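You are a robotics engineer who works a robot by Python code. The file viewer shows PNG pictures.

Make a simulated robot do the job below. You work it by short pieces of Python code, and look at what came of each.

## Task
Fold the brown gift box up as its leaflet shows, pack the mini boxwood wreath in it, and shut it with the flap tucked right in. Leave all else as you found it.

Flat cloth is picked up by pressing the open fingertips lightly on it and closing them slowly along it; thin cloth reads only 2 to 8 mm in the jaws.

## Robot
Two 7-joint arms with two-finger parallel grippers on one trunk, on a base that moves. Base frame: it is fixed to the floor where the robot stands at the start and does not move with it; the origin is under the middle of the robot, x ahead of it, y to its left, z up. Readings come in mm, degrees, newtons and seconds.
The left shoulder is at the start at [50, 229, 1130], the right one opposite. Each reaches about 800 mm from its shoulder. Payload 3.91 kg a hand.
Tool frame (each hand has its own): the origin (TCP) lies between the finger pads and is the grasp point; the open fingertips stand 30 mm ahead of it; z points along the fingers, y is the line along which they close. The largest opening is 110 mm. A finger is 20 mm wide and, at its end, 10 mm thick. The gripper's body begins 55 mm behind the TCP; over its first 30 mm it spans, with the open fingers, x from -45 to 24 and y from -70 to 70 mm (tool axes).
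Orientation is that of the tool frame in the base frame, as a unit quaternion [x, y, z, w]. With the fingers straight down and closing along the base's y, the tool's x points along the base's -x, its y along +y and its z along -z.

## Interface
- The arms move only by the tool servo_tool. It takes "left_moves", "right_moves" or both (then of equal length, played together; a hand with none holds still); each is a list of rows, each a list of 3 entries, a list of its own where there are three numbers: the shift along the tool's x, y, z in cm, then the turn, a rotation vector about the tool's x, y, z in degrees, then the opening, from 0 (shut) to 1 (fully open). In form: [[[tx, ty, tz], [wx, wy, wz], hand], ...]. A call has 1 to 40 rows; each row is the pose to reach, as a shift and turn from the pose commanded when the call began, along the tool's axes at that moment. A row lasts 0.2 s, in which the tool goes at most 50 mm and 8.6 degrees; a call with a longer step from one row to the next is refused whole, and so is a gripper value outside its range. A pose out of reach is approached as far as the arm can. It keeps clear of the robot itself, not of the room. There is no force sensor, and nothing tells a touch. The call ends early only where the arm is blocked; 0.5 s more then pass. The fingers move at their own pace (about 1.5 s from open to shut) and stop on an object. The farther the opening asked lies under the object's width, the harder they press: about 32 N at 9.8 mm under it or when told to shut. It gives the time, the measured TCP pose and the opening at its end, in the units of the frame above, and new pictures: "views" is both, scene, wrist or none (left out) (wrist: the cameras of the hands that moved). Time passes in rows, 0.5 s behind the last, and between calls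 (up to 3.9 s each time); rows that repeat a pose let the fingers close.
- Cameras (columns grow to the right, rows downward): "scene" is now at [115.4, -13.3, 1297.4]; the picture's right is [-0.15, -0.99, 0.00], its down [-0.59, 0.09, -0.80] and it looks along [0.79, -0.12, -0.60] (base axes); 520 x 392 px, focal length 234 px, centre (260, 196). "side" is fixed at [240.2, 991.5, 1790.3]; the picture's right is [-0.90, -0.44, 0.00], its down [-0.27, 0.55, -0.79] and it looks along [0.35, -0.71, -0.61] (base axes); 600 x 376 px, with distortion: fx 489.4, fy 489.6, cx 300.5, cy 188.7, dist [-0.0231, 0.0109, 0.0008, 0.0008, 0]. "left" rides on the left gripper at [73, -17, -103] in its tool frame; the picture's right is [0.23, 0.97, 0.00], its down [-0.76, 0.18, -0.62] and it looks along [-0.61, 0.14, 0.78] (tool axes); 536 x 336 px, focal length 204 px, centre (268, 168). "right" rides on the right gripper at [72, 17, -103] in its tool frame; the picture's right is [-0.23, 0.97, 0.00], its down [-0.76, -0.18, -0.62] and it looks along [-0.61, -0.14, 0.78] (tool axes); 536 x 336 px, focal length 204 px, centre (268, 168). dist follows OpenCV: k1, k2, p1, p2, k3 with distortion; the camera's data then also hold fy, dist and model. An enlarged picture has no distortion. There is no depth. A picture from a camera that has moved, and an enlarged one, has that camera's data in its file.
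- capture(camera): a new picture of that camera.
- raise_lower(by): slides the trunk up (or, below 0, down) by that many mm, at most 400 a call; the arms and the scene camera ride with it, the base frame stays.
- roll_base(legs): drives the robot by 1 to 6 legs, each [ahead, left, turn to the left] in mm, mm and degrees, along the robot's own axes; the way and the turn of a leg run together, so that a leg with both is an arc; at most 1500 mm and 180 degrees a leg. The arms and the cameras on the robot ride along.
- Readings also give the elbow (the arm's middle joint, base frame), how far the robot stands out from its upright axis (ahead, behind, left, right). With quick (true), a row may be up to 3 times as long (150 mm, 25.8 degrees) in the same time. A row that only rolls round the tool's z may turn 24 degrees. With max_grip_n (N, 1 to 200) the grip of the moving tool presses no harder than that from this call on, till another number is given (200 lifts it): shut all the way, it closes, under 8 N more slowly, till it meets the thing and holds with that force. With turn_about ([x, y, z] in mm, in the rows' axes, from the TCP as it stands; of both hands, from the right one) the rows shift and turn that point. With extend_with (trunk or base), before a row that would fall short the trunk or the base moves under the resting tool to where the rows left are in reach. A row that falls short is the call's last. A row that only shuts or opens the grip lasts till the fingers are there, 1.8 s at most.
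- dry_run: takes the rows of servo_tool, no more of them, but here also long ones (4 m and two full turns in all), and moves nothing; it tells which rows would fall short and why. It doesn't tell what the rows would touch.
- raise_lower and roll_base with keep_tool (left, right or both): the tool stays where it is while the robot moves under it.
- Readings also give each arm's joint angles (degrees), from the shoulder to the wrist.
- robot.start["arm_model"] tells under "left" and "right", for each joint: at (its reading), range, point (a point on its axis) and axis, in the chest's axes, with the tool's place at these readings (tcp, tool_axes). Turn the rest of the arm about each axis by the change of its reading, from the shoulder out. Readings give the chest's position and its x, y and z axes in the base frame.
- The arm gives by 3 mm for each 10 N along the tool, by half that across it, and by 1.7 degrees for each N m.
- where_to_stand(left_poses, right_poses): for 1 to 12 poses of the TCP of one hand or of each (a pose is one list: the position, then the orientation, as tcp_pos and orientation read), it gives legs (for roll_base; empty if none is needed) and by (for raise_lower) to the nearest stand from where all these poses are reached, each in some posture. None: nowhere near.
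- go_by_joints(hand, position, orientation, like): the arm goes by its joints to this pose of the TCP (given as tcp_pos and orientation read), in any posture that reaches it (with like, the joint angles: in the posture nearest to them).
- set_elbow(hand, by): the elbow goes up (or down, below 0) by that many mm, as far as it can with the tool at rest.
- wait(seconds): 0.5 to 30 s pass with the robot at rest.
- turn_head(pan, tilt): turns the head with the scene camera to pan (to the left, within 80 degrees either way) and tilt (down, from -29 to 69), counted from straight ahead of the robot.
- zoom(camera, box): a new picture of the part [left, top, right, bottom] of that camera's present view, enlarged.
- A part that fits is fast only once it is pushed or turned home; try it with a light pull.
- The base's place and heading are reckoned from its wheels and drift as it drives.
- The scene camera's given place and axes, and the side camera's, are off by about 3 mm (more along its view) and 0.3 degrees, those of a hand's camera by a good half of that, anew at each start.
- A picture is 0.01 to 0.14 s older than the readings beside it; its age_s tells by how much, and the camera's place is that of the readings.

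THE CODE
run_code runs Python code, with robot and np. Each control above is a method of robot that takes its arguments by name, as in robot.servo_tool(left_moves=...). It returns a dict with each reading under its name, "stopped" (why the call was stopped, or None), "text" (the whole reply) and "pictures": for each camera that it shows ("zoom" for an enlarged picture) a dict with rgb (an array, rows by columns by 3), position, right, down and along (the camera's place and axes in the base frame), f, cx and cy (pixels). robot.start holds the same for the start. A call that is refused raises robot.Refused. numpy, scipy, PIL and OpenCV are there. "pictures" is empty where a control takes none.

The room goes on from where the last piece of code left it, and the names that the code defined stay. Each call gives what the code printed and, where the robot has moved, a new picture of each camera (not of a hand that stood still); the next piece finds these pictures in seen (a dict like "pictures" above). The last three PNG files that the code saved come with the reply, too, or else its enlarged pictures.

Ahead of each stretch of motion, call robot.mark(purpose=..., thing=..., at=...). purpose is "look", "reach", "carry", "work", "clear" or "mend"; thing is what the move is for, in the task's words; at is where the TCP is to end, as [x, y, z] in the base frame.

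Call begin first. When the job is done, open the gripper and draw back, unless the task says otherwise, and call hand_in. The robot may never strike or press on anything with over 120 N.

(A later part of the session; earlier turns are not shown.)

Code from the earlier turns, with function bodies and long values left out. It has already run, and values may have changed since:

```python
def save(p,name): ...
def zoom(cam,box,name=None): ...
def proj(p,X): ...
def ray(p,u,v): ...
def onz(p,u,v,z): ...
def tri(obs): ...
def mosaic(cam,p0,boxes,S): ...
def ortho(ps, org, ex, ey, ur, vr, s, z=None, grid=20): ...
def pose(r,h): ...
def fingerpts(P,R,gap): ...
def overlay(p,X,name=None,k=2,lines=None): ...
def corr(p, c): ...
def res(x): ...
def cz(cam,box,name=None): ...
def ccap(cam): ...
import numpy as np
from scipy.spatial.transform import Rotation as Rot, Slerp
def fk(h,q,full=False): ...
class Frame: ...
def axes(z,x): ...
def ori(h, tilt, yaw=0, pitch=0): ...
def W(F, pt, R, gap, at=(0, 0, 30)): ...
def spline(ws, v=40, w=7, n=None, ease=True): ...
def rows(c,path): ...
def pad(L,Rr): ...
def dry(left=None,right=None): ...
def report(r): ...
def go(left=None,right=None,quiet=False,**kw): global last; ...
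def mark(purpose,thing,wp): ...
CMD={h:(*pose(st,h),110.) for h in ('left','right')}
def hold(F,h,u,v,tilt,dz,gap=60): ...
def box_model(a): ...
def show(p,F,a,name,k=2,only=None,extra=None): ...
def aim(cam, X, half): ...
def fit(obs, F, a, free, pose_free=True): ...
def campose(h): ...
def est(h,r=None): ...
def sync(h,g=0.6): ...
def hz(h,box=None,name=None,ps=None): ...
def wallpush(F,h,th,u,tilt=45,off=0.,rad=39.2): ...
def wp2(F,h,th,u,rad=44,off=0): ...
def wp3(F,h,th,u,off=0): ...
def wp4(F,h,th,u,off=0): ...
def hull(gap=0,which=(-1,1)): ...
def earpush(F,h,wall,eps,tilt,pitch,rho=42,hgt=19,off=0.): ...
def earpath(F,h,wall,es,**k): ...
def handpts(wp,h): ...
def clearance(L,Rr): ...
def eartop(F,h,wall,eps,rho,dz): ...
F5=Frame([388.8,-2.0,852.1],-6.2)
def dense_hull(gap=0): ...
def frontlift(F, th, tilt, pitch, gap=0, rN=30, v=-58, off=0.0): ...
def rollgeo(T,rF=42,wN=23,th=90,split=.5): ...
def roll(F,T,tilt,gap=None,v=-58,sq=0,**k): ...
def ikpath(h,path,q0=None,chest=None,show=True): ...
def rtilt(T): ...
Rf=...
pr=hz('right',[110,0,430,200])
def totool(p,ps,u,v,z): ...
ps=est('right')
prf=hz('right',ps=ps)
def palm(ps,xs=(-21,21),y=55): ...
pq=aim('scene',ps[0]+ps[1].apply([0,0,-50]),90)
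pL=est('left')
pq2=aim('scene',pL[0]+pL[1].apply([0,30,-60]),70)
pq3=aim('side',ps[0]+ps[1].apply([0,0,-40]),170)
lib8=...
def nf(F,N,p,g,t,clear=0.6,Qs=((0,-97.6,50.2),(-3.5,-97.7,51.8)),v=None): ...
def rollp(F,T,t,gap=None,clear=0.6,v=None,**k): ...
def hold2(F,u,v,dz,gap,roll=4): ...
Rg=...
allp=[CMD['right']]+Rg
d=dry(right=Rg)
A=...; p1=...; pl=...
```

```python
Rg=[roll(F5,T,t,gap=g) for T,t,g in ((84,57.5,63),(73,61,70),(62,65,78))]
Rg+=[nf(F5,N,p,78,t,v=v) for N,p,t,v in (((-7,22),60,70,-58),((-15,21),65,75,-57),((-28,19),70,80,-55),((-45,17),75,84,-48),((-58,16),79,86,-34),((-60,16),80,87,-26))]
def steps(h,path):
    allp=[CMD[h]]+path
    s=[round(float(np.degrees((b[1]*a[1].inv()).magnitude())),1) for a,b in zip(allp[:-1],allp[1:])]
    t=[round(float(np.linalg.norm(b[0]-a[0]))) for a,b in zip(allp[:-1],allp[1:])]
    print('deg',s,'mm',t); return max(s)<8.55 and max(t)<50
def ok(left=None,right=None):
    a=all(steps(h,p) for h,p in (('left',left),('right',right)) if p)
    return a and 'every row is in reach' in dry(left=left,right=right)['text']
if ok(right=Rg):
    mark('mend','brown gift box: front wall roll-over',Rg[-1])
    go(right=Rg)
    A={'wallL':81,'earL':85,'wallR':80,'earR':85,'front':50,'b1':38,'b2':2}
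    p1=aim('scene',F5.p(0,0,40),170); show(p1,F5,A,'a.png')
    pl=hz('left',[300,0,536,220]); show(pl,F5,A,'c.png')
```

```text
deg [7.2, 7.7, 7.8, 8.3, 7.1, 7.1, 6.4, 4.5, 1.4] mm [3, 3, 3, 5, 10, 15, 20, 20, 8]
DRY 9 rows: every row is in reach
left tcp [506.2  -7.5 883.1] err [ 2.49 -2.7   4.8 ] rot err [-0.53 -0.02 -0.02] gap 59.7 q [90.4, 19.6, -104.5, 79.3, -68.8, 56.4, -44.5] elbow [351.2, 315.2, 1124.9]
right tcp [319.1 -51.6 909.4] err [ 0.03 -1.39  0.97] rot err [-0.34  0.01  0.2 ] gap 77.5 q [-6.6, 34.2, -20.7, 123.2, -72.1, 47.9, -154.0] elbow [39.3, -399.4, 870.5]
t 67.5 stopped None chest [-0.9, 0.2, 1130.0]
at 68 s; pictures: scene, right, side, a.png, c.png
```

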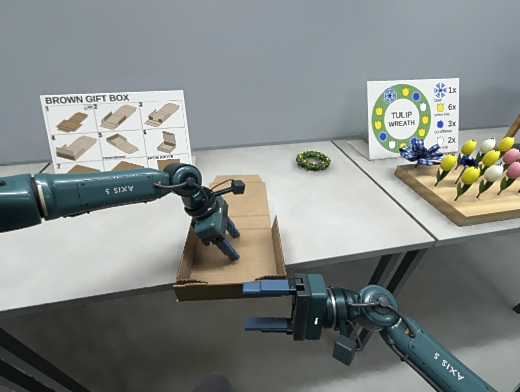

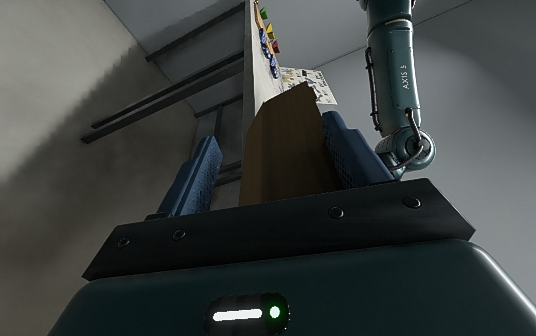

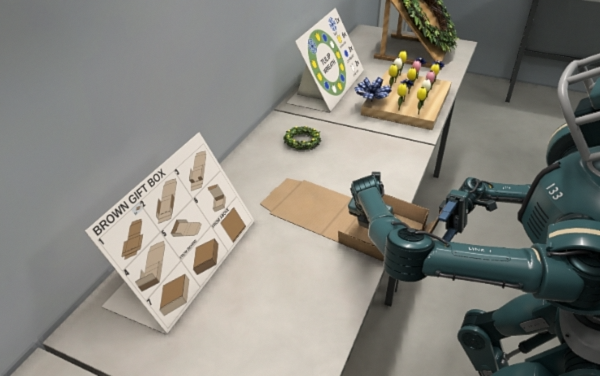

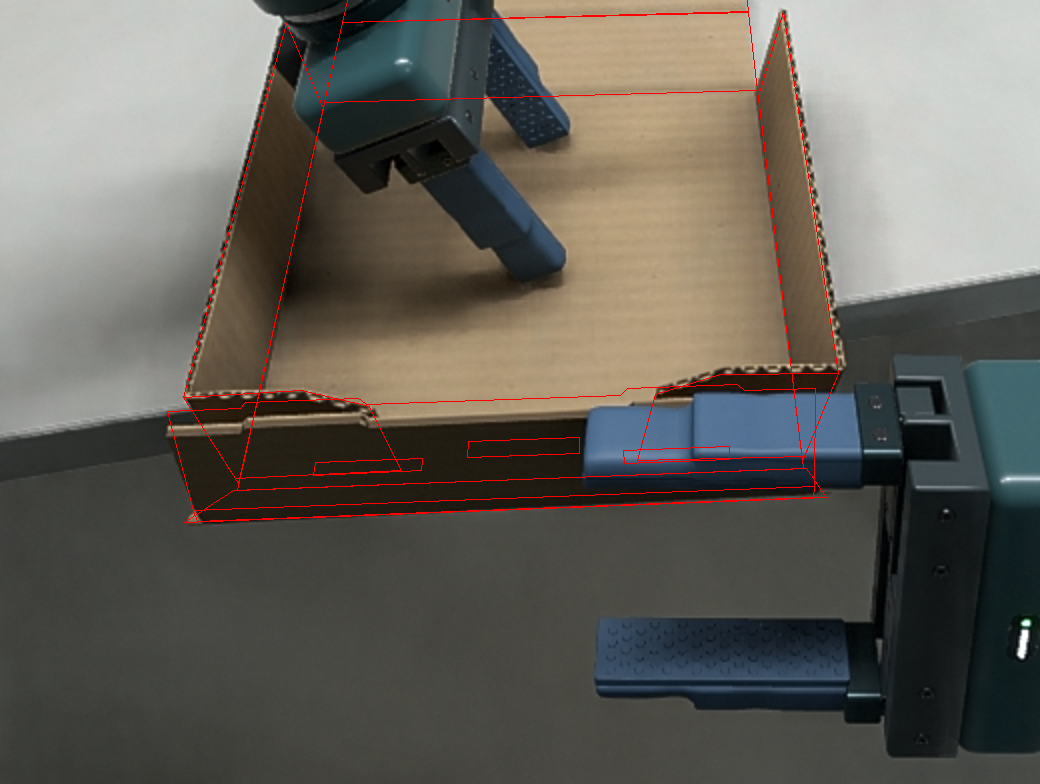

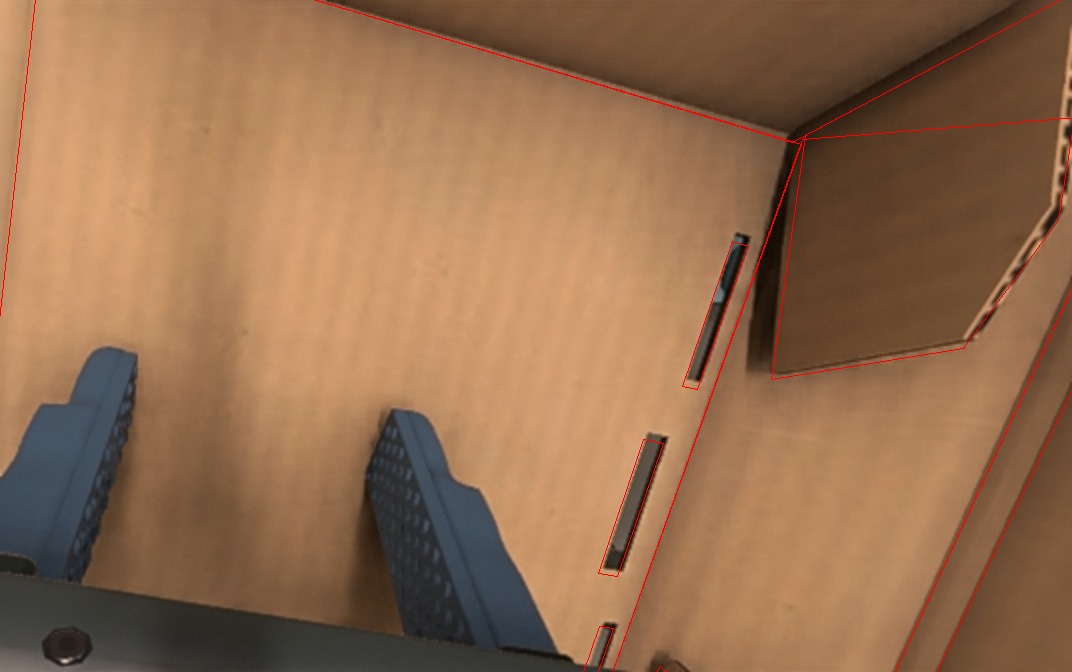

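```python
endL=hold2(F5,92,6,-3,104)
def lori(yaw,tilt): return ori('left',tilt,0,0) if yaw==0 else Rot.from_euler('x',-tilt,degrees=True)*ori('left',0,yaw,0)
Lp=spline([CMD['left'],W(F5,[112,10,28],lori(8,20),66),W(F5,[104,32,64],lori(45,8),88),W(F5,[94,62,66],lori(80,-2),104),hold2(F5,92,6,36,104),hold2(F5,92,6,8,104),endL],v=[22,25,25,22,18,6],w=8)
print(clearance(Lp,None)); 
for a in Lp:
    q=F5.inv(a[0]+a[1].apply([[0,-a[2]/2,30],[0,a[2]/2,30]])); print(np.round(q.ravel()))
if ok(left=Lp):
    mark('reach','brown gift box: left side wall',endL)
    go(left=Lp)
    A={'wallL':81,'earL':85,'wallR':80,'earR':85,'front':49,'b1':35,'b2':2}
    p1=aim('scene',F5.p(30,0,40),170); show(p1,F5,A,'a.png')
    pl=hz('left',[70,0,470,250]); show(pl,F5,A,'c.png')
```

```text
[110. 111. 114. 113. 108. 106. 105. 106. 108. 112. 116. 119. 115. 109.
 107. 107. 107.]
[145.   3.  10.  83.   1.  11.]
[145.  14.  26.  79.   6.  30.]
[145.  24.  36.  76.   7.  41.]
[144.  33.  45.  74.   6.  52.]
[142.  43.  52.  73.   4.  60.]
[139.  53.  57.  72.   2.  66.]
[135.  63.  60.  73.   1.  68.]
[130.  74.  61.  74.   2.  68.]
[124.  88.  63.  75.   4.  68.]
[117. 100.  65.  78.   7.  67.]
[109. 109.  67.  82.  10.  65.]
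[100. 114.  66.  87.  11.  61.]
[ 92. 116.  44.  92.  12.  37.]
[ 92. 116.  24.  92.  12.  17.]
[ 92. 116.  12.  92.  12.   5.]
[ 92. 116.   6.  92.  12.  -2.]
[ 92. 116.   5.  92.  12.  -3.]
deg [3.1, 6.4, 7.1, 7.8, 8.2, 8.1, 7.7, 7.5, 7.8, 7.9, 7.8, 8.1, 7.4, 0.0, 0.0, 0.0, 0.0] mm [12, 20, 12, 11, 9, 6, 5, 6, 7, 7, 5, 4, 23, 20, 12, 7, 1]
DRY 17 rows: every row is in reach
left tcp [488.7  50.8 885.8] err [1.71 0.84 2.69] rot err [-0.45 -0.1  -0.11] gap 102.8 q [108.1, 9.6, -126.2, 84.0, -68.1, 64.0, 56.8] elbow [347.1, 263.1, 1213.6]
right tcp [319.6 -51.5 909.4] err [ 0.53 -1.29  0.97] rot err [-0.28  0.01  0.02] gap 78.0 q [-6.5, 34.3, -20.7, 123.3, -72.1, 47.9, -153.6] elbow [38.4, -396.6, 869.3]
t 71.1 stopped None chest [-0.0, -0.5, 1129.6]
at 71 s; pictures: scene, left, side, a.png, c.png
```

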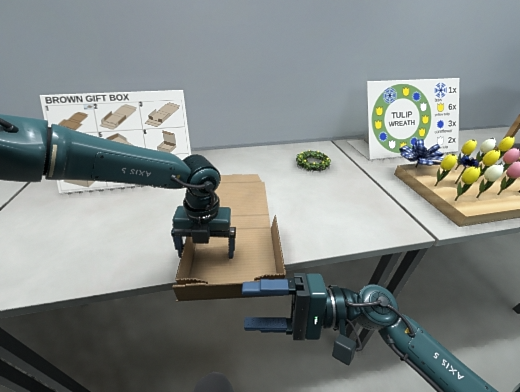

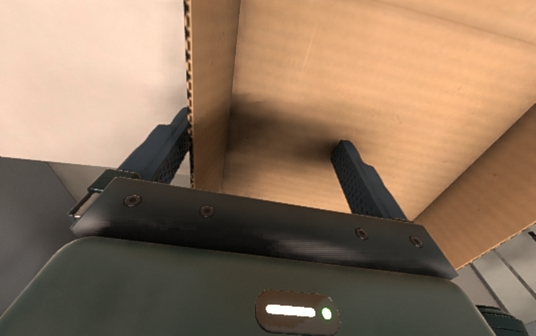

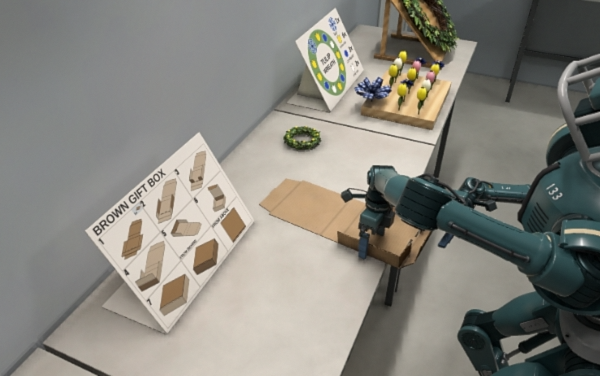

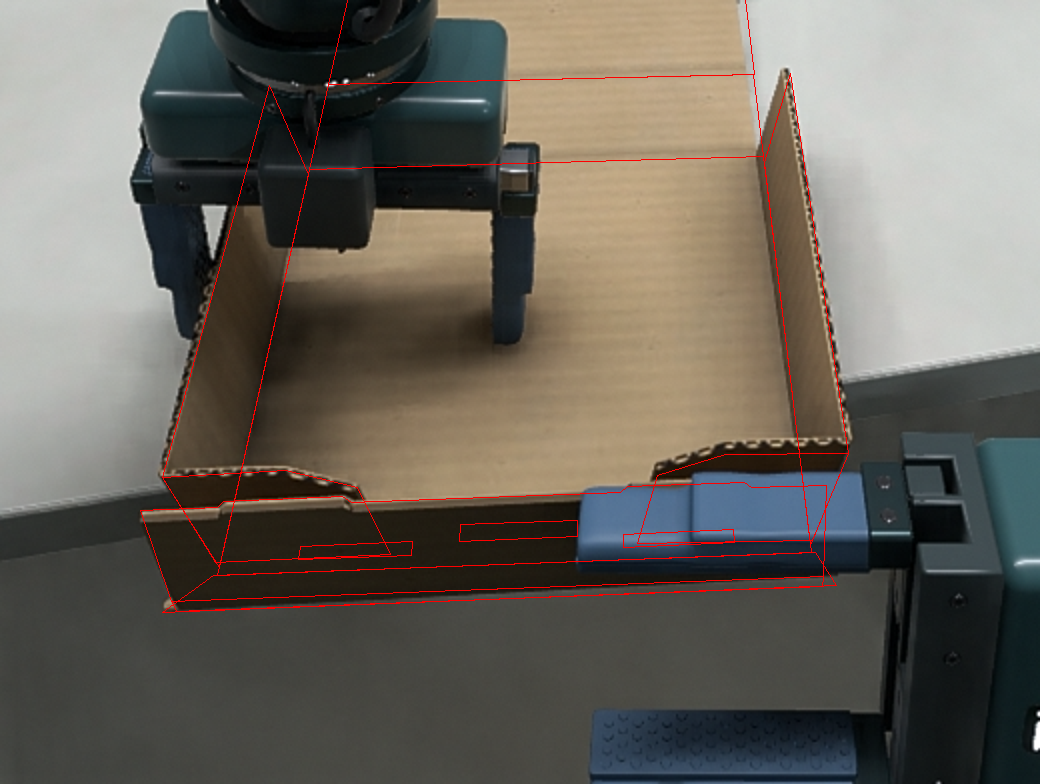

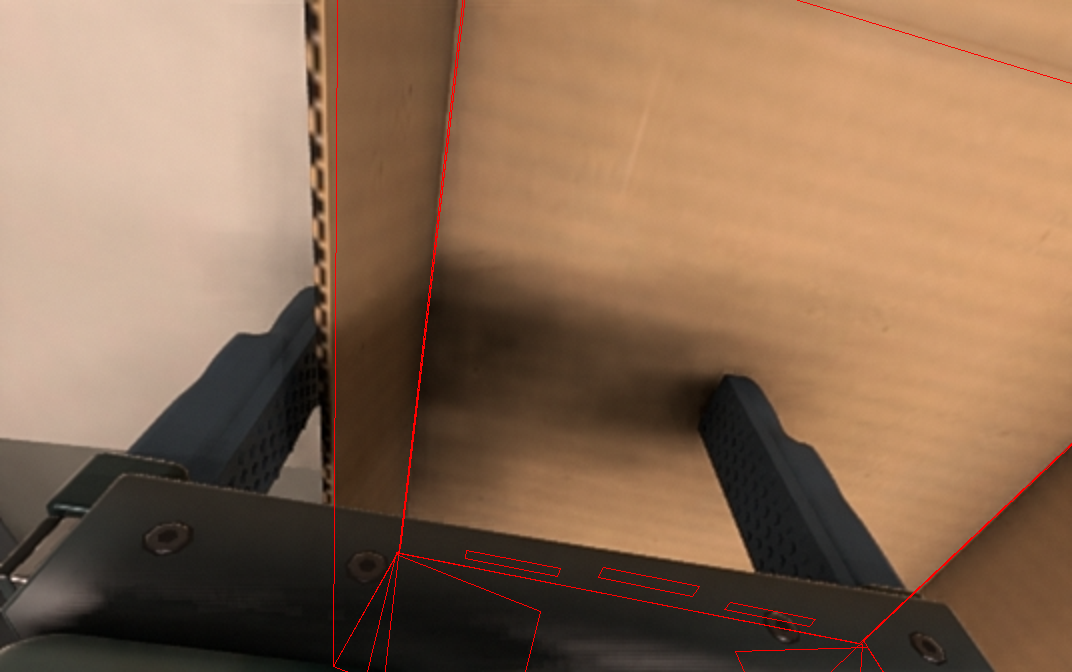

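```python
Lp=[hold2(F5,92,6,dz,g) for dz,g in ((-4,100.5),(-5,97.2),(-6,94),(-7,90.8),(-7.5,87.6),(-7.5,87.6))]
mark('work','brown gift box: left side wall',Lp[-1])
go(left=Lp)
A={'wallL':89,'earL':85,'wallR':80,'earR':85,'front':49,'b1':35,'b2':2}
p1=aim('scene',F5.p(60,0,30),180); overlay(p1,None,'a.png')
p2=aim('side',F5.p(120,40,20),220); overlay(p2,None,'b.png')
pl=hz('left',[70,0,470,250]); show(pl,F5,A,'c.png')
```

```text
left tcp [487.9  41.2 885. ] err [ 1.8  -0.63  6.96] rot err [-1.48 -0.15 -0.23] gap 87.7 q [107.5, 9.1, -125.6, 83.4, -68.0, 63.3, 57.1] elbow [347.8, 260.6, 1211.9]
right tcp [319.1 -51.4 909.4] err [ 0.03 -1.19  0.97] rot err [-0.28  0.01  0.02] gap 77.5 q [-6.5, 34.3, -20.7, 123.2, -72.1, 47.9, -153.7] elbow [38.4, -396.6, 869.3]
t 72.4 stopped None chest [-1.5, 0.7, 1129.2]
at 72 s; pictures: scene, left, side, a.png, b.png, c.png
```

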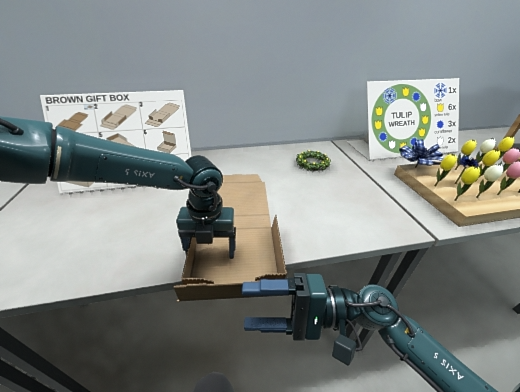

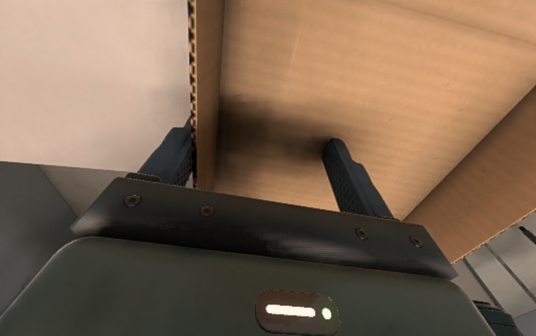

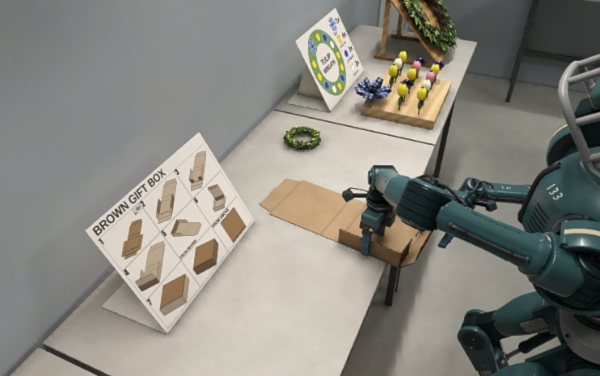

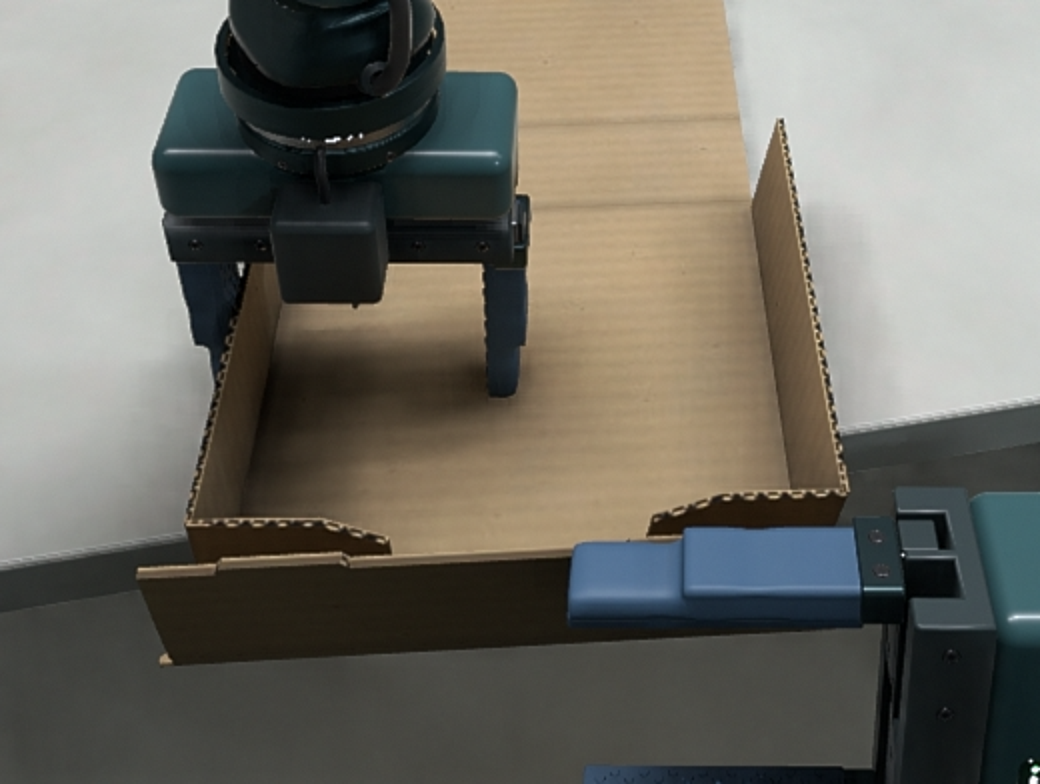

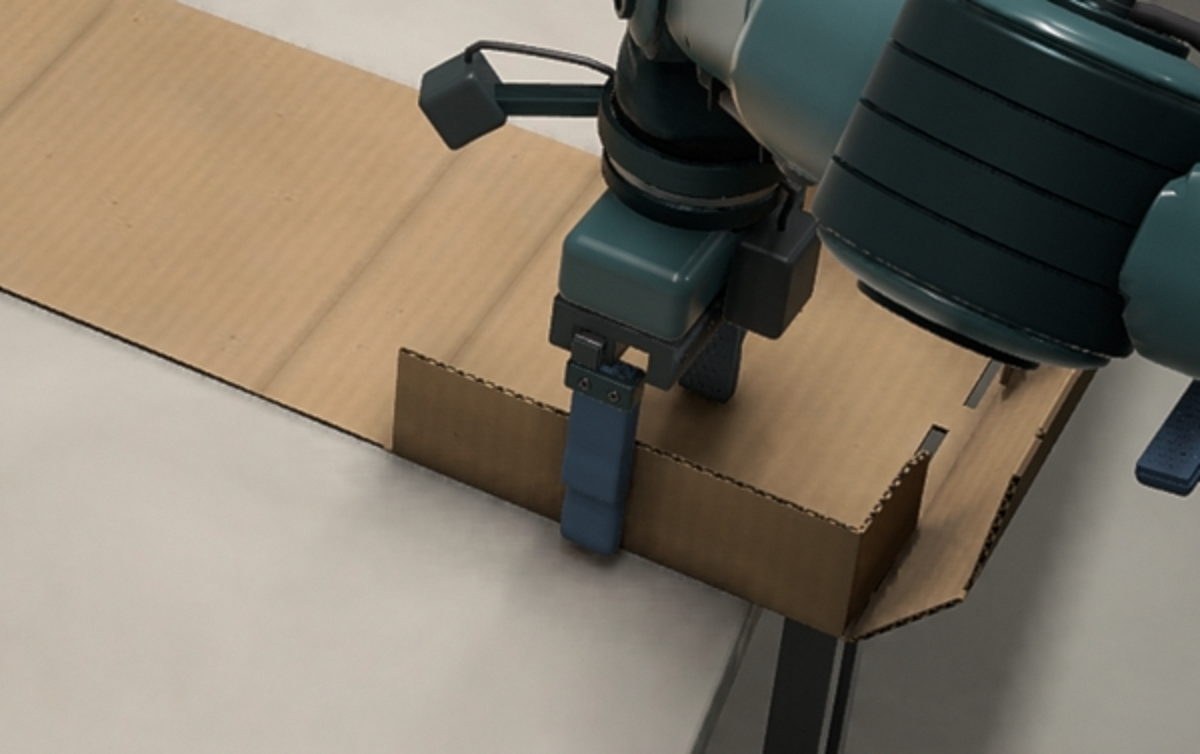

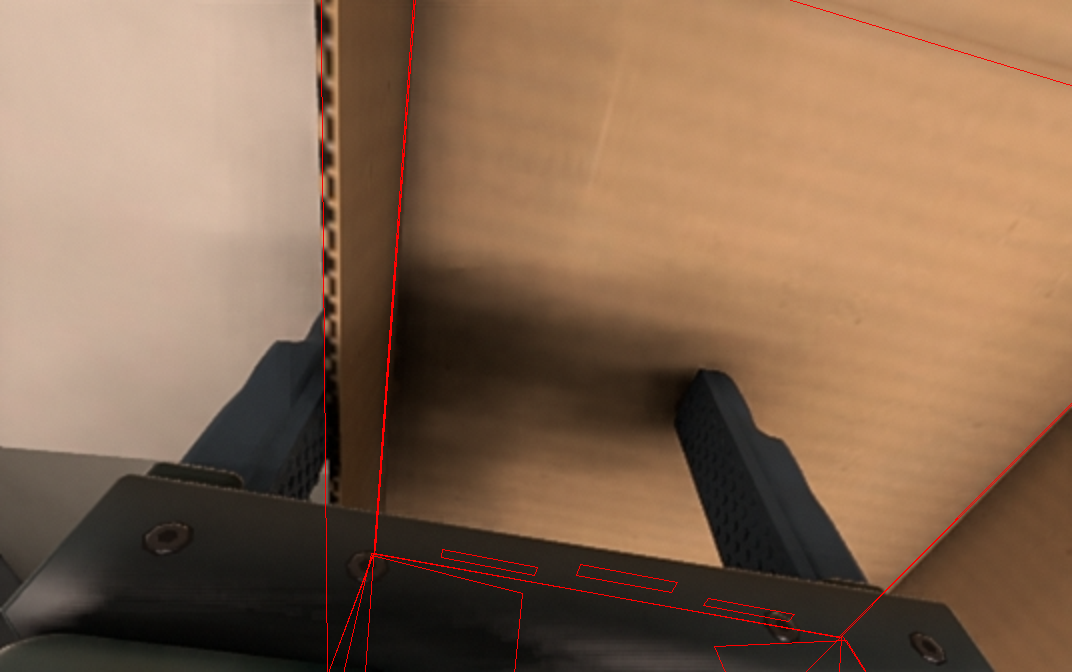

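```python
F6,A6=fit([(p1,'wallL',1,189/2,523/2),(p1,'wallR',1,846/2,492/2),(p1,'wallR',2,781/2,120/2),(p1,'wallR',3,753/2,206/2),(p1,'inner',10,138/2,571/2),(p1,'front',2,161/2,663/2),(p1,'earL',2,387/2,541/2),(p1,'earR',2,652/2,517/2),
 (p2,'wallL',2,402/2,351/2),(p2,'wallL',1,862/2,531/2),(p2,'wallL',3,394/2,448/2),(p2,'wallL',0,846/2,632/2),(p2,'slotL',1,933/2,425/2),(p2,'front',2,961/2,599/2),(p2,'inner',10,1016/2,476/2)],F5,A,['wallL','wallR','earL','earR','front','b1'])
show(p1,F6,A6,'a.png')
sync('right',0.5)
pr=hz('right',[110,0,430,200],ps=CMD['right']); show(pr,F6,A6,'b.png')
def rt2(T): return float(np.interp(T,[50,70,90,120,140,165],[86,81,75,68,65,58]))
Rh=[nf(F6,N,p,78,t,v=v) for N,p,t,v in (((-48,17),78,87,-26),((-32,18),75,87,-26),((-19,20),72,87,-26),((-12,21),69,87,-25),((-8,22),66,87,-21),((-5.5,23),63,87,-17.5))]+[nf(F6,(-4,23),61,78,86.5)]
Ri=[rollp(F6,T,rt2(T),gap=g) for T,g in ((52,73),(62,69.5),(72,66),(81,62.5),(89,59),(97,55.6))]
for a in Rh+Ri: print(F6.inv(a[0]+a[1].apply([-9.5,-a[2]/2,30])),F6.inv(a[0]+a[1].apply([-9.5,a[2]/2,30])),a[1].inv().apply(F6.p(0,-97.6,50.2)-a[0]))
print(clearance(None,Rh+Ri)); ok(right=Rh+Ri)
```

```text
fit O [391.07  -4.72 852.1 ] deg -5.28 {'wallL': np.float64(90.5), 'wallR': np.float64(80.6), 'earL': np.float64(88.4), 'earR': np.float64(85.9), 'front': np.float64(48.7), 'b1': np.float64(31.9)} res mm [ 0.68  0.7   1.07  1.06  0.62  0.6   0.23  0.83  1.85  0.52  0.55  1.3
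 37.13  0.1   0.96]
sync right [ 0.23 -0.6   0.64] [-0.28  0.01  0.02]
[-48. -26.  17.] [-31.78 -26.    93.3 ] [-53.24   3.45 -39.41]
[-32. -26.  18.] [-11.81 -26.    93.34] [-35.79   0.39 -40.32]
[-19. -26.  20.] [  5.1  -26.    94.18] [-21.97  -4.41 -41.04]
[-12. -25.  21.] [ 15.95 -25.    93.82] [-14.04  -7.44 -42.46]
[ -8. -21.  22.] [ 23.73 -21.    93.26] [ -9.35  -9.98 -46.71]
[ -5.5 -17.5  23. ] [ 29.91 -17.5   92.5 ] [ -6.25 -12.27 -50.38]
[ -4.   -13.97  23.  ] [ 33.82 -13.97  91.22] [ -4.94 -13.27 -54.07]
[ -3.85 -14.19  22.42] [ 33.35 -14.19  85.23] [ -5.23 -10.64 -54.  ]
[ -3.66 -14.78  22.78] [ 37.83 -14.78  78.53] [ -6.26 -10.57 -53.84]
[ -3.56 -15.41  22.93] [ 41.25 -15.41  71.38] [ -7.53 -10.56 -53.69]
[ -3.45 -16.01  23.04] [ 43.26 -16.01  64.56] [ -9.29 -10.63 -53.55]
[ -3.29 -16.51  23.16] [ 44.1  -16.51  58.3 ] [-10.96 -10.75 -53.45]
[ -3.25 -16.96  23.15] [ 44.23 -16.96  52.09] [-12.08 -10.95 -53.39]
[89. 72. 58. 48. 39. 31. 26. 27. 23. 23. 23. 23. 26.]
deg [2.2, 3.0, 3.0, 3.0, 3.0, 3.0, 2.1, 1.9, 6.5, 6.6, 6.2, 5.6, 5.5] mm [17, 18, 15, 9, 7, 6, 5, 3, 2, 2, 2, 2, 2]
DRY 13 rows: every row is in reach
at 72 s; pictures: scene, side, a.png, b.png
```

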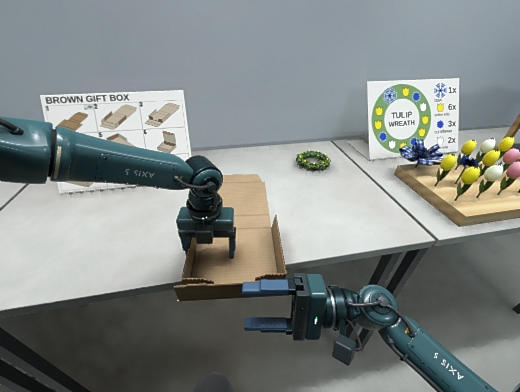

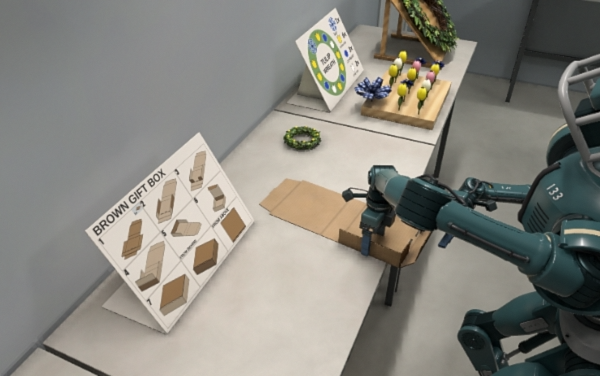

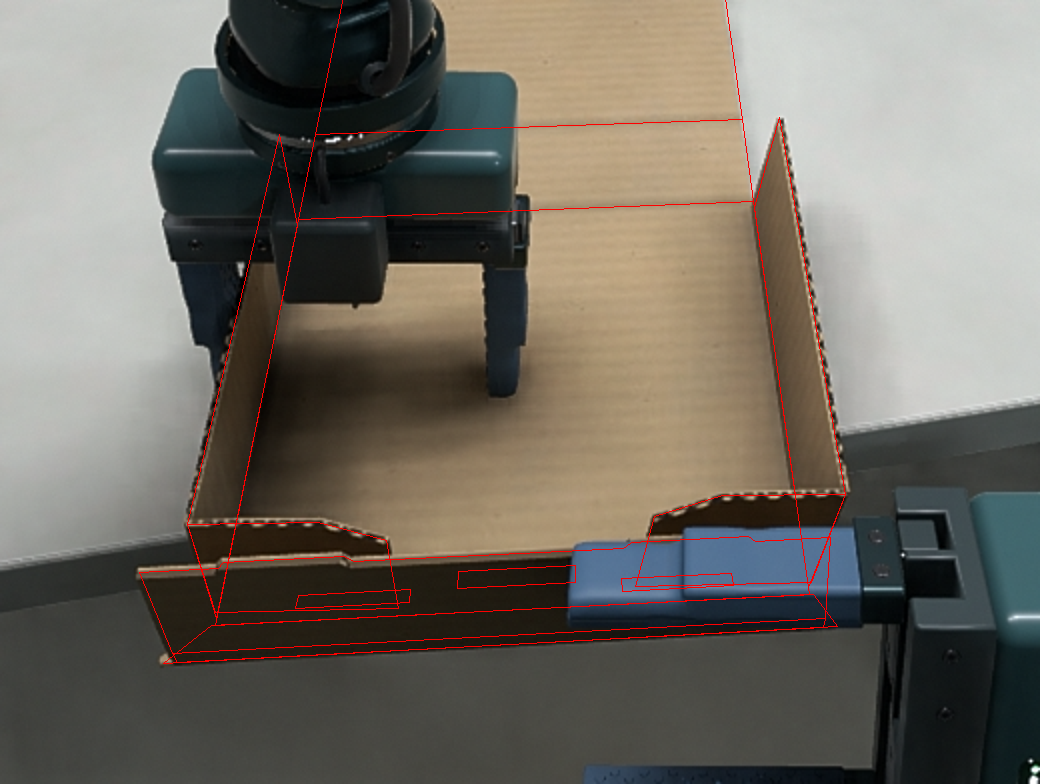

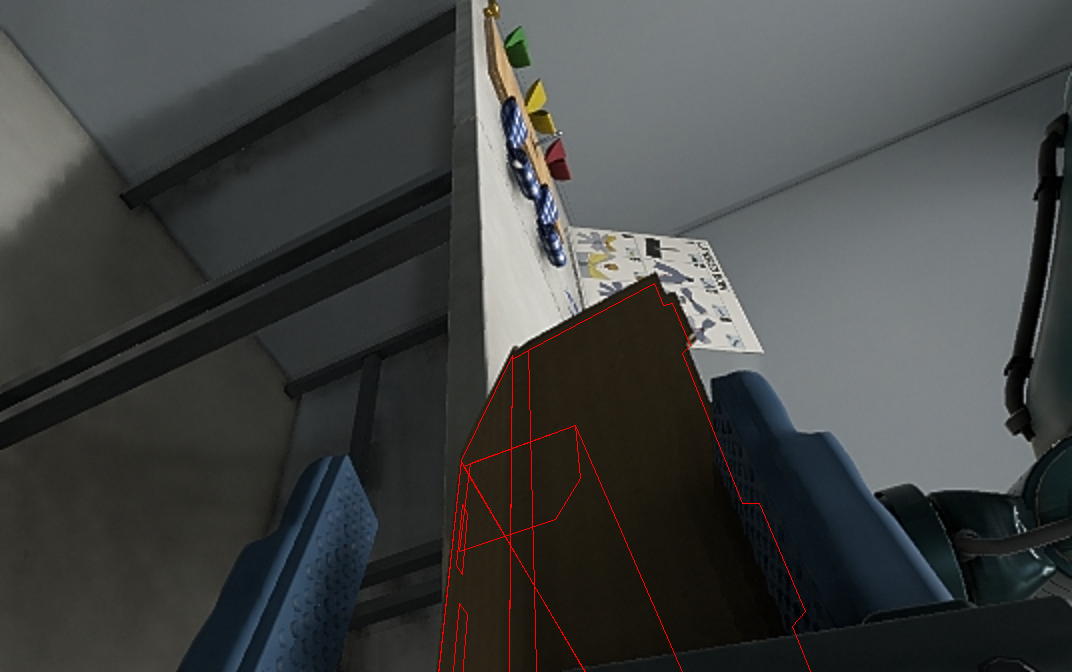

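```python
Rh=[nf(F6,N,p,g,t,v=v) for N,p,g,t,v in (((-55,17),79,70,87,-26),((-45,18),77,70,87,-26),((-32,18),74,70,87,-26),((-19,19),70,70,87,-26),((-12,21),66,70,87,-25),((-8,22),62.5,70,86.5,-21),((-5.5,23),59,70,86,-17.5))]+[nf(F6,(-4,23),57,70,85)]
if ok(right=Rh):
    mark('work','brown gift box: front wall',Rh[-1])
    go(right=Rh)
    A={'wallL':90,'earL':91,'wallR':88,'earR':91,'front':89,'b1':42,'b2':14}
    p1=aim('scene',F6.p(40,0,30),170); show(p1,F6,A,'a.png')
    p2=aim('side',F6.p(40,0,40),170); show(p2,F6,A,'b.png')
    pl=hz('left',[330,80,536,260]); show(pl,F6,A,'c.png')
```

```text
deg [1.4, 2.0, 3.0, 4.0, 4.0, 3.5, 3.5, 2.2] mm [9, 11, 15, 16, 10, 7, 6, 4]
DRY 8 rows: every row is in reach
left tcp [488.   40.9 885.1] err [ 1.9  -0.93  7.06] rot err [-1.48 -0.15 -0.23] gap 87.7 q [107.5, 9.0, -125.7, 83.4, -68.1, 63.3, 57.2] elbow [347.8, 260.6, 1211.9]
right tcp [391.4 -48.  911. ] err [-0.59  0.36 -0.03] rot err [0.01 0.05 0.29] gap 69.7 q [9.0, 33.4, -26.3, 111.6, -70.0, 48.6, -128.1] elbow [107.8, -393.6, 872.7]
t 74.5 stopped None chest [-1.7, 0.4, 1129.2]
at 74 s; pictures: scene, right, side, a.png, b.png, c.png
```

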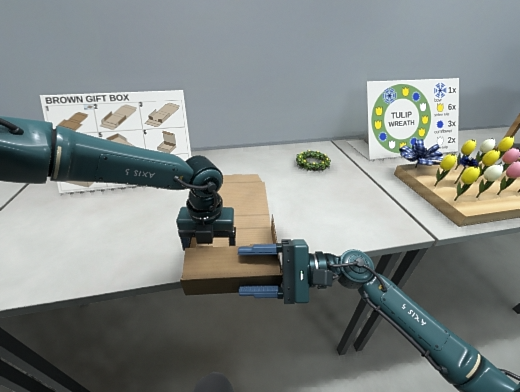

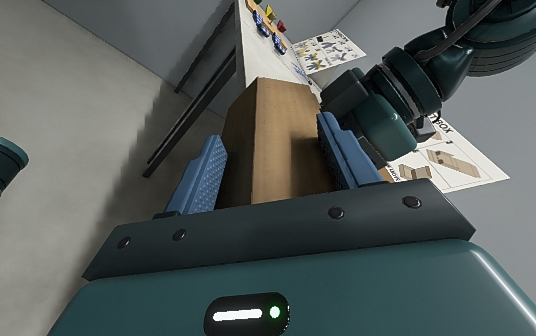

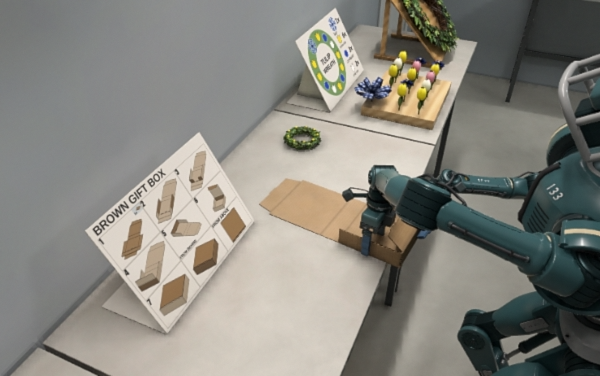

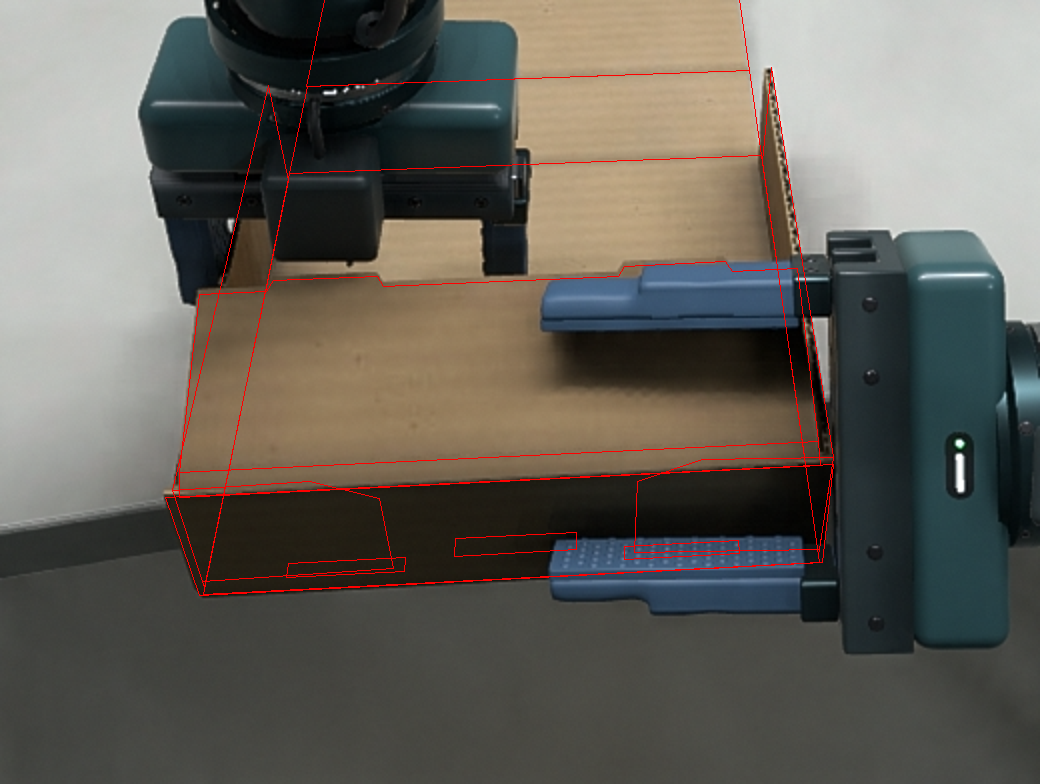

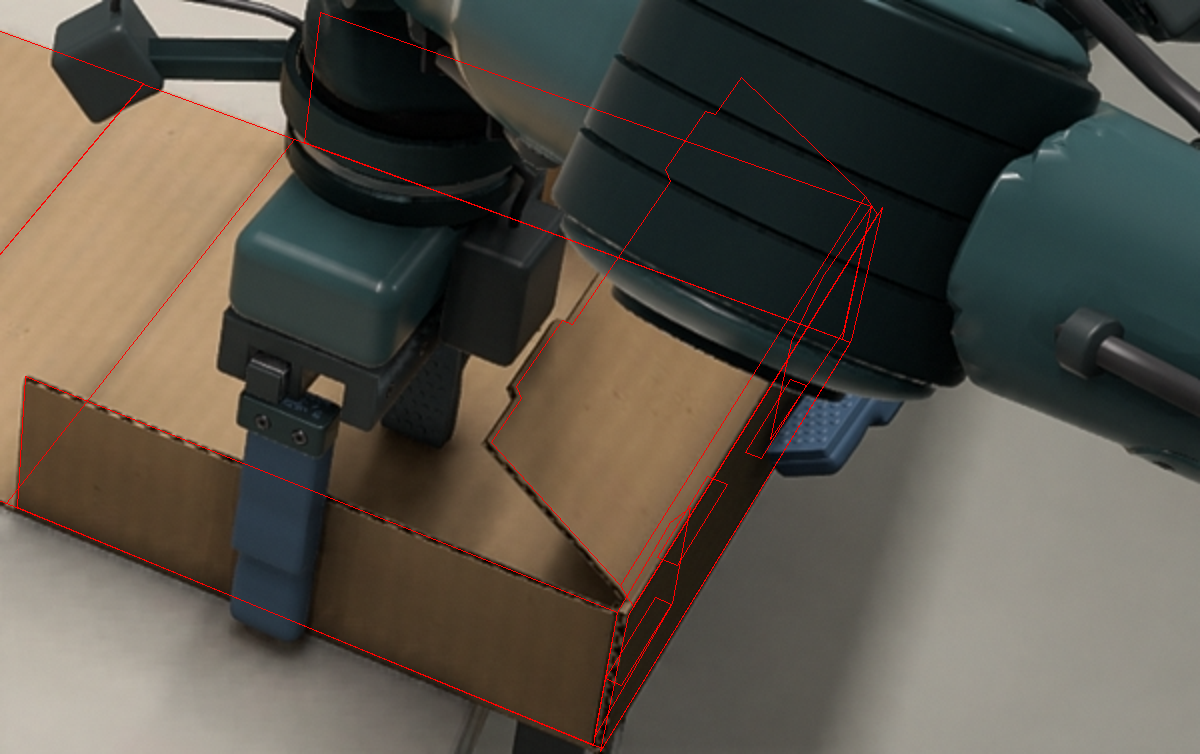

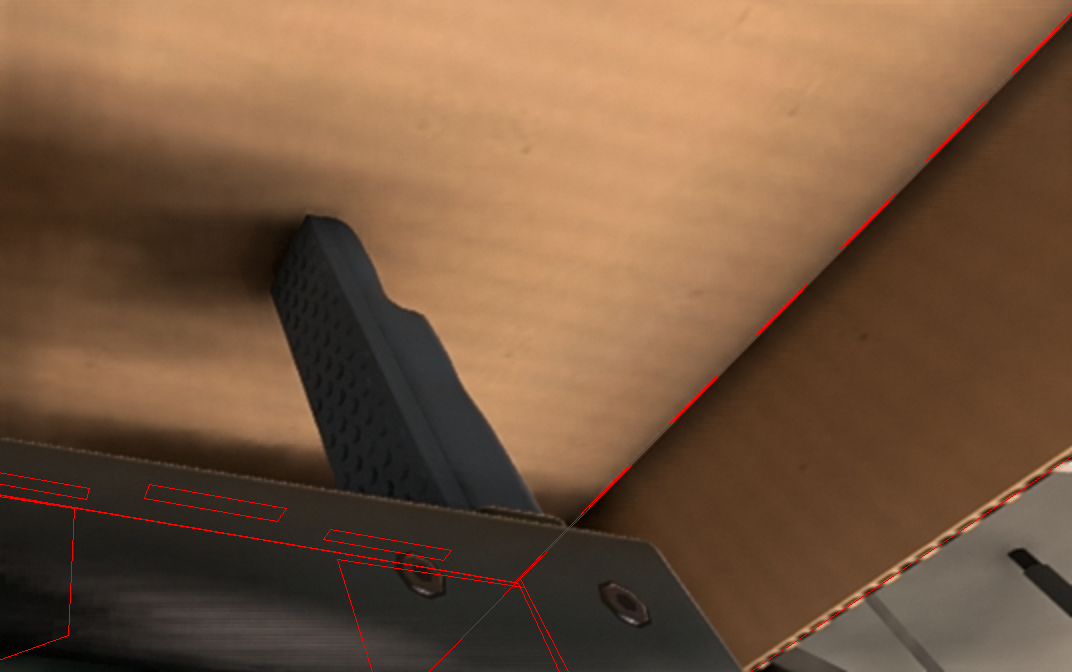

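```python
def rt2(T): return float(np.interp(T,[55,70,90,120,140,165],[85,81,75,68,65,58]))
Ts=(63,73,82,90,98,106,114)
print([round(rollp(F6,T,80,split=.62)[2],1) for T in Ts])
Ri=[rollp(F6,T,rt2(T),gap=g,split=.62) for T,g in zip(Ts,(70,66,62.5,59,55.6,52.2,48.6))]
if ok(right=Ri):
    mark('work','brown gift box: front wall roll-over',Ri[-1])
    go(right=Ri)
    A={'wallL':90,'earL':91,'wallR':88,'earR':91,'front':90,'b1':70,'b2':44}
    p1=aim('scene',F6.p(40,0,30),170); show(p1,F6,A,'a.png')
    p2=aim('side',F6.p(40,0,40),170); show(p2,F6,A,'b.png')
    pr=hz('right',[110,0,430,200]); show(pr,F6,A,'c.png')
```

```text
[np.float64(68.7), np.float64(65.5), np.float64(62.3), np.float64(59.2), np.float64(55.9), np.float64(52.3), np.float64(48.6)]
deg [5.5, 6.9, 6.4, 5.8, 5.7, 5.9, 6.1] mm [2, 2, 2, 2, 2, 2, 2]
DRY 7 rows: every row is in reach
left tcp [488.2  40.8 885.1] err [ 2.1  -1.03  7.06] rot err [-1.48 -0.15 -0.23] gap 87.7 q [107.5, 9.0, -125.7, 83.4, -68.1, 63.3, 57.2] elbow [347.8, 262.5, 1210.3]
right tcp [401.3 -47.6 902.3] err [0.53 0.78 1.23] rot err [ 0.2   0.01 -0.15] gap 48.8 q [21.1, 42.2, -38.1, 116.5, -88.1, 44.4, -65.6] elbow [153.0, -426.6, 912.4]
t 76.4 stopped None chest [-1.6, 0.5, 1129.2]
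at 76 s; pictures: scene, right, side, a.png, b.png, c.png
```

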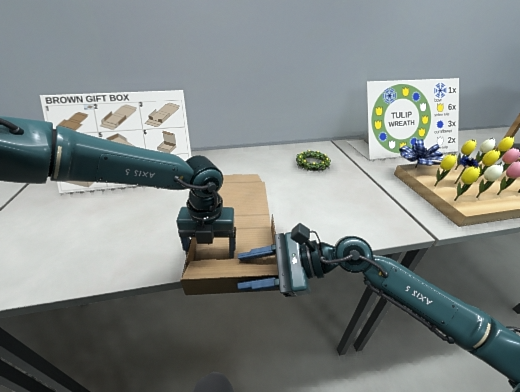

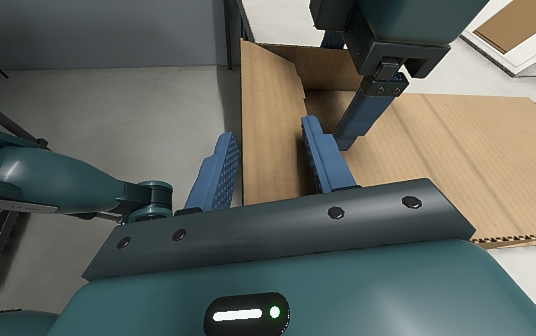

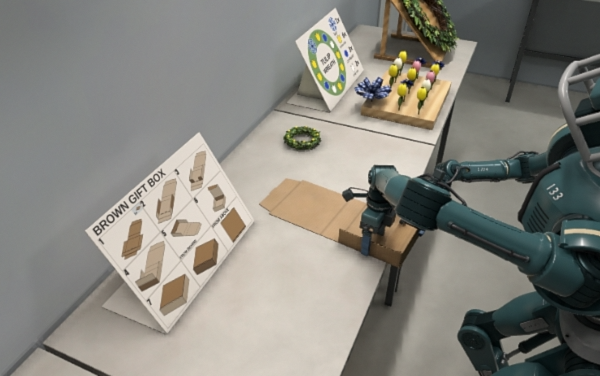

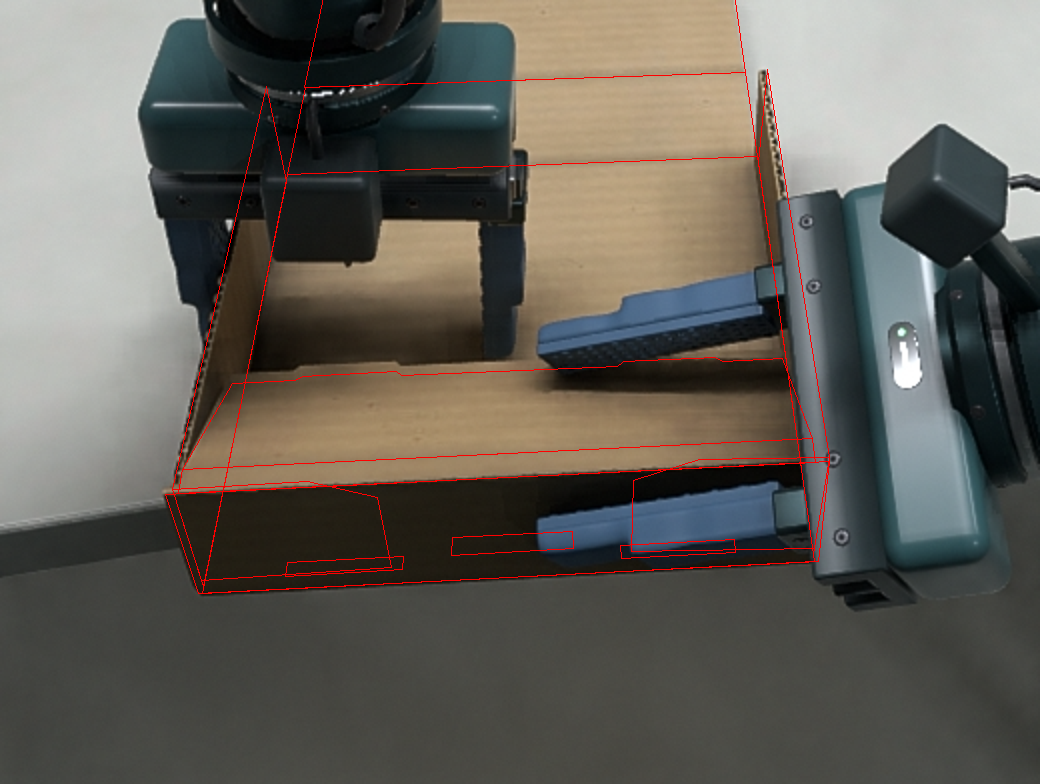

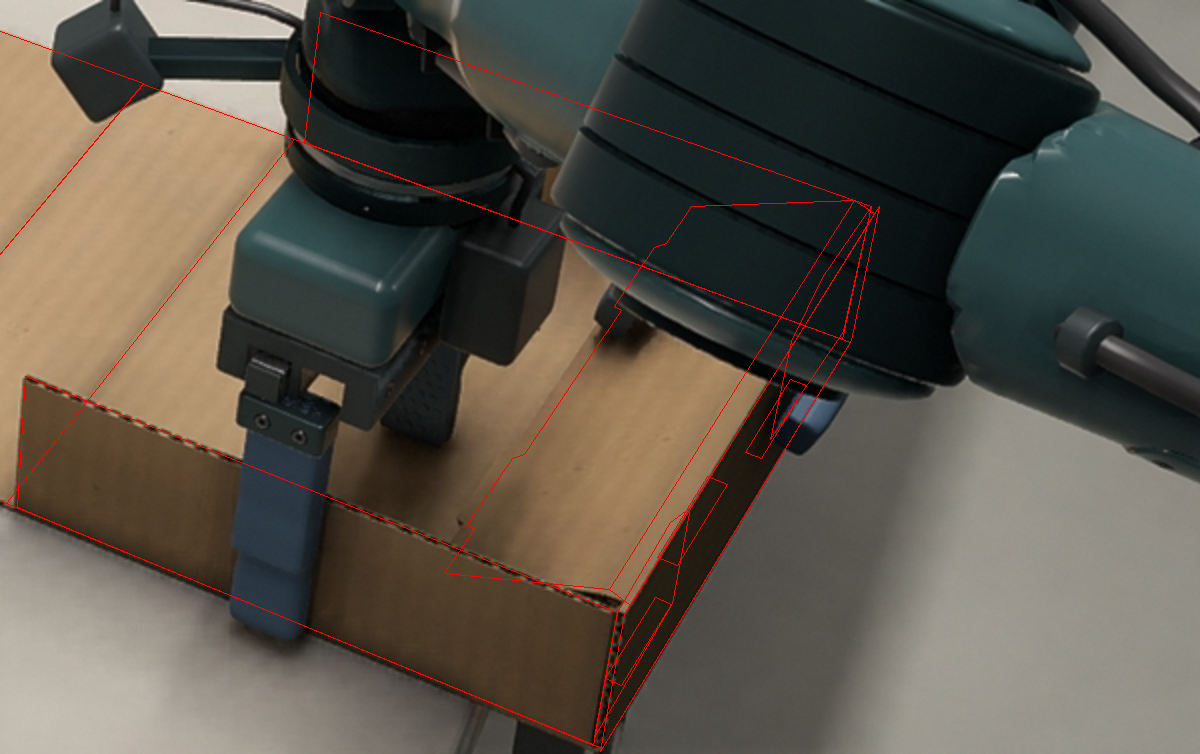

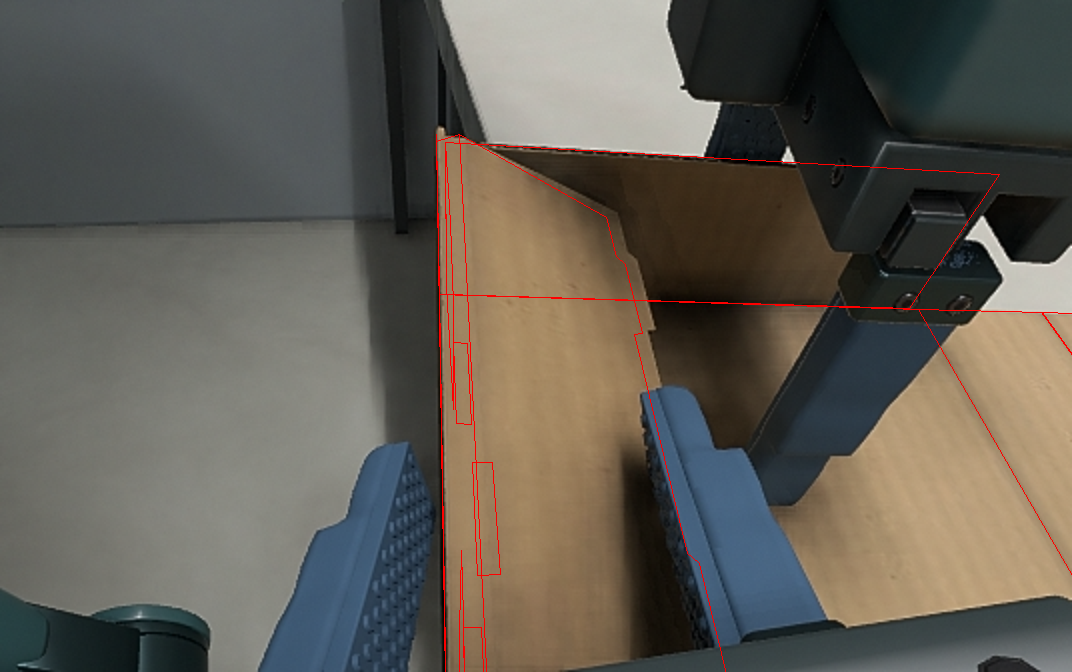

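```python
Ts=(122,130,138,145,152,158,164)
Rj=[rollp(F6,T,rt2(T),split=.56) for T in Ts]
print([round(a[2],1) for a in Rj]); q=F6.inv(Rj[-1][0]+Rj[-1][1].apply([-9.5,-Rj[-1][2]/2,30])); print(q)
Rk=[nf(F6,(0.95-g/2 if g<8.9 else -3.5,12),0,g,58) for g in (16,12.3,8.6,4,4)]
if ok(right=Rj+Rk):
    mark('work','brown gift box: front wall roll-over',Rk[-1])
    go(right=Rj+Rk)
    A={'wallL':90,'earL':90,'wallR':89,'earR':90,'front':90,'b1':90,'b2':90}
    p1=aim('scene',F6.p(20,0,30),150); show(p1,F6,A,'a.png')
    p2=aim('side',F6.p(10,40,30),110); overlay(p2,None,'b.png')
    pr=hz('right',[170,30,390,200]); overlay(pr,None,'c.png')
```

```text
[np.float64(44.7), np.float64(40.7), np.float64(36.6), np.float64(32.7), np.float64(28.5), np.float64(24.6), np.float64(20.4)]
[ -3.5  -23.4   11.48]
deg [5.3, 6.5, 6.6, 1.7, 2.0, 1.7, 1.7, 0.3, 0.0, 0.0, 0.0, 0.0] mm [1, 2, 2, 4, 3, 3, 2, 2, 2, 2, 0, 0]
DRY 12 rows: every row is in reach
left tcp [488.2  40.9 884.3] err [ 2.1  -0.93  6.26] rot err [-1.6  -0.15 -0.23] gap 87.6 q [107.4, 9.0, -125.6, 83.3, -68.0, 63.3, 57.2] elbow [347.8, 262.5, 1210.3]
right tcp [392.4 -47.4 893.6] err [4.38 0.68 5.55] rot err [ 0.97 -1.73 -0.38] gap 19.8 q [29.5, 42.9, -43.9, 116.9, -93.7, 54.0, -41.0] elbow [179.0, -429.6, 928.7]
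t 78.8 stopped None chest [-1.4, 0.7, 1129.2]
at 79 s; pictures: scene, right, side, a.png, b.png, c.png
```

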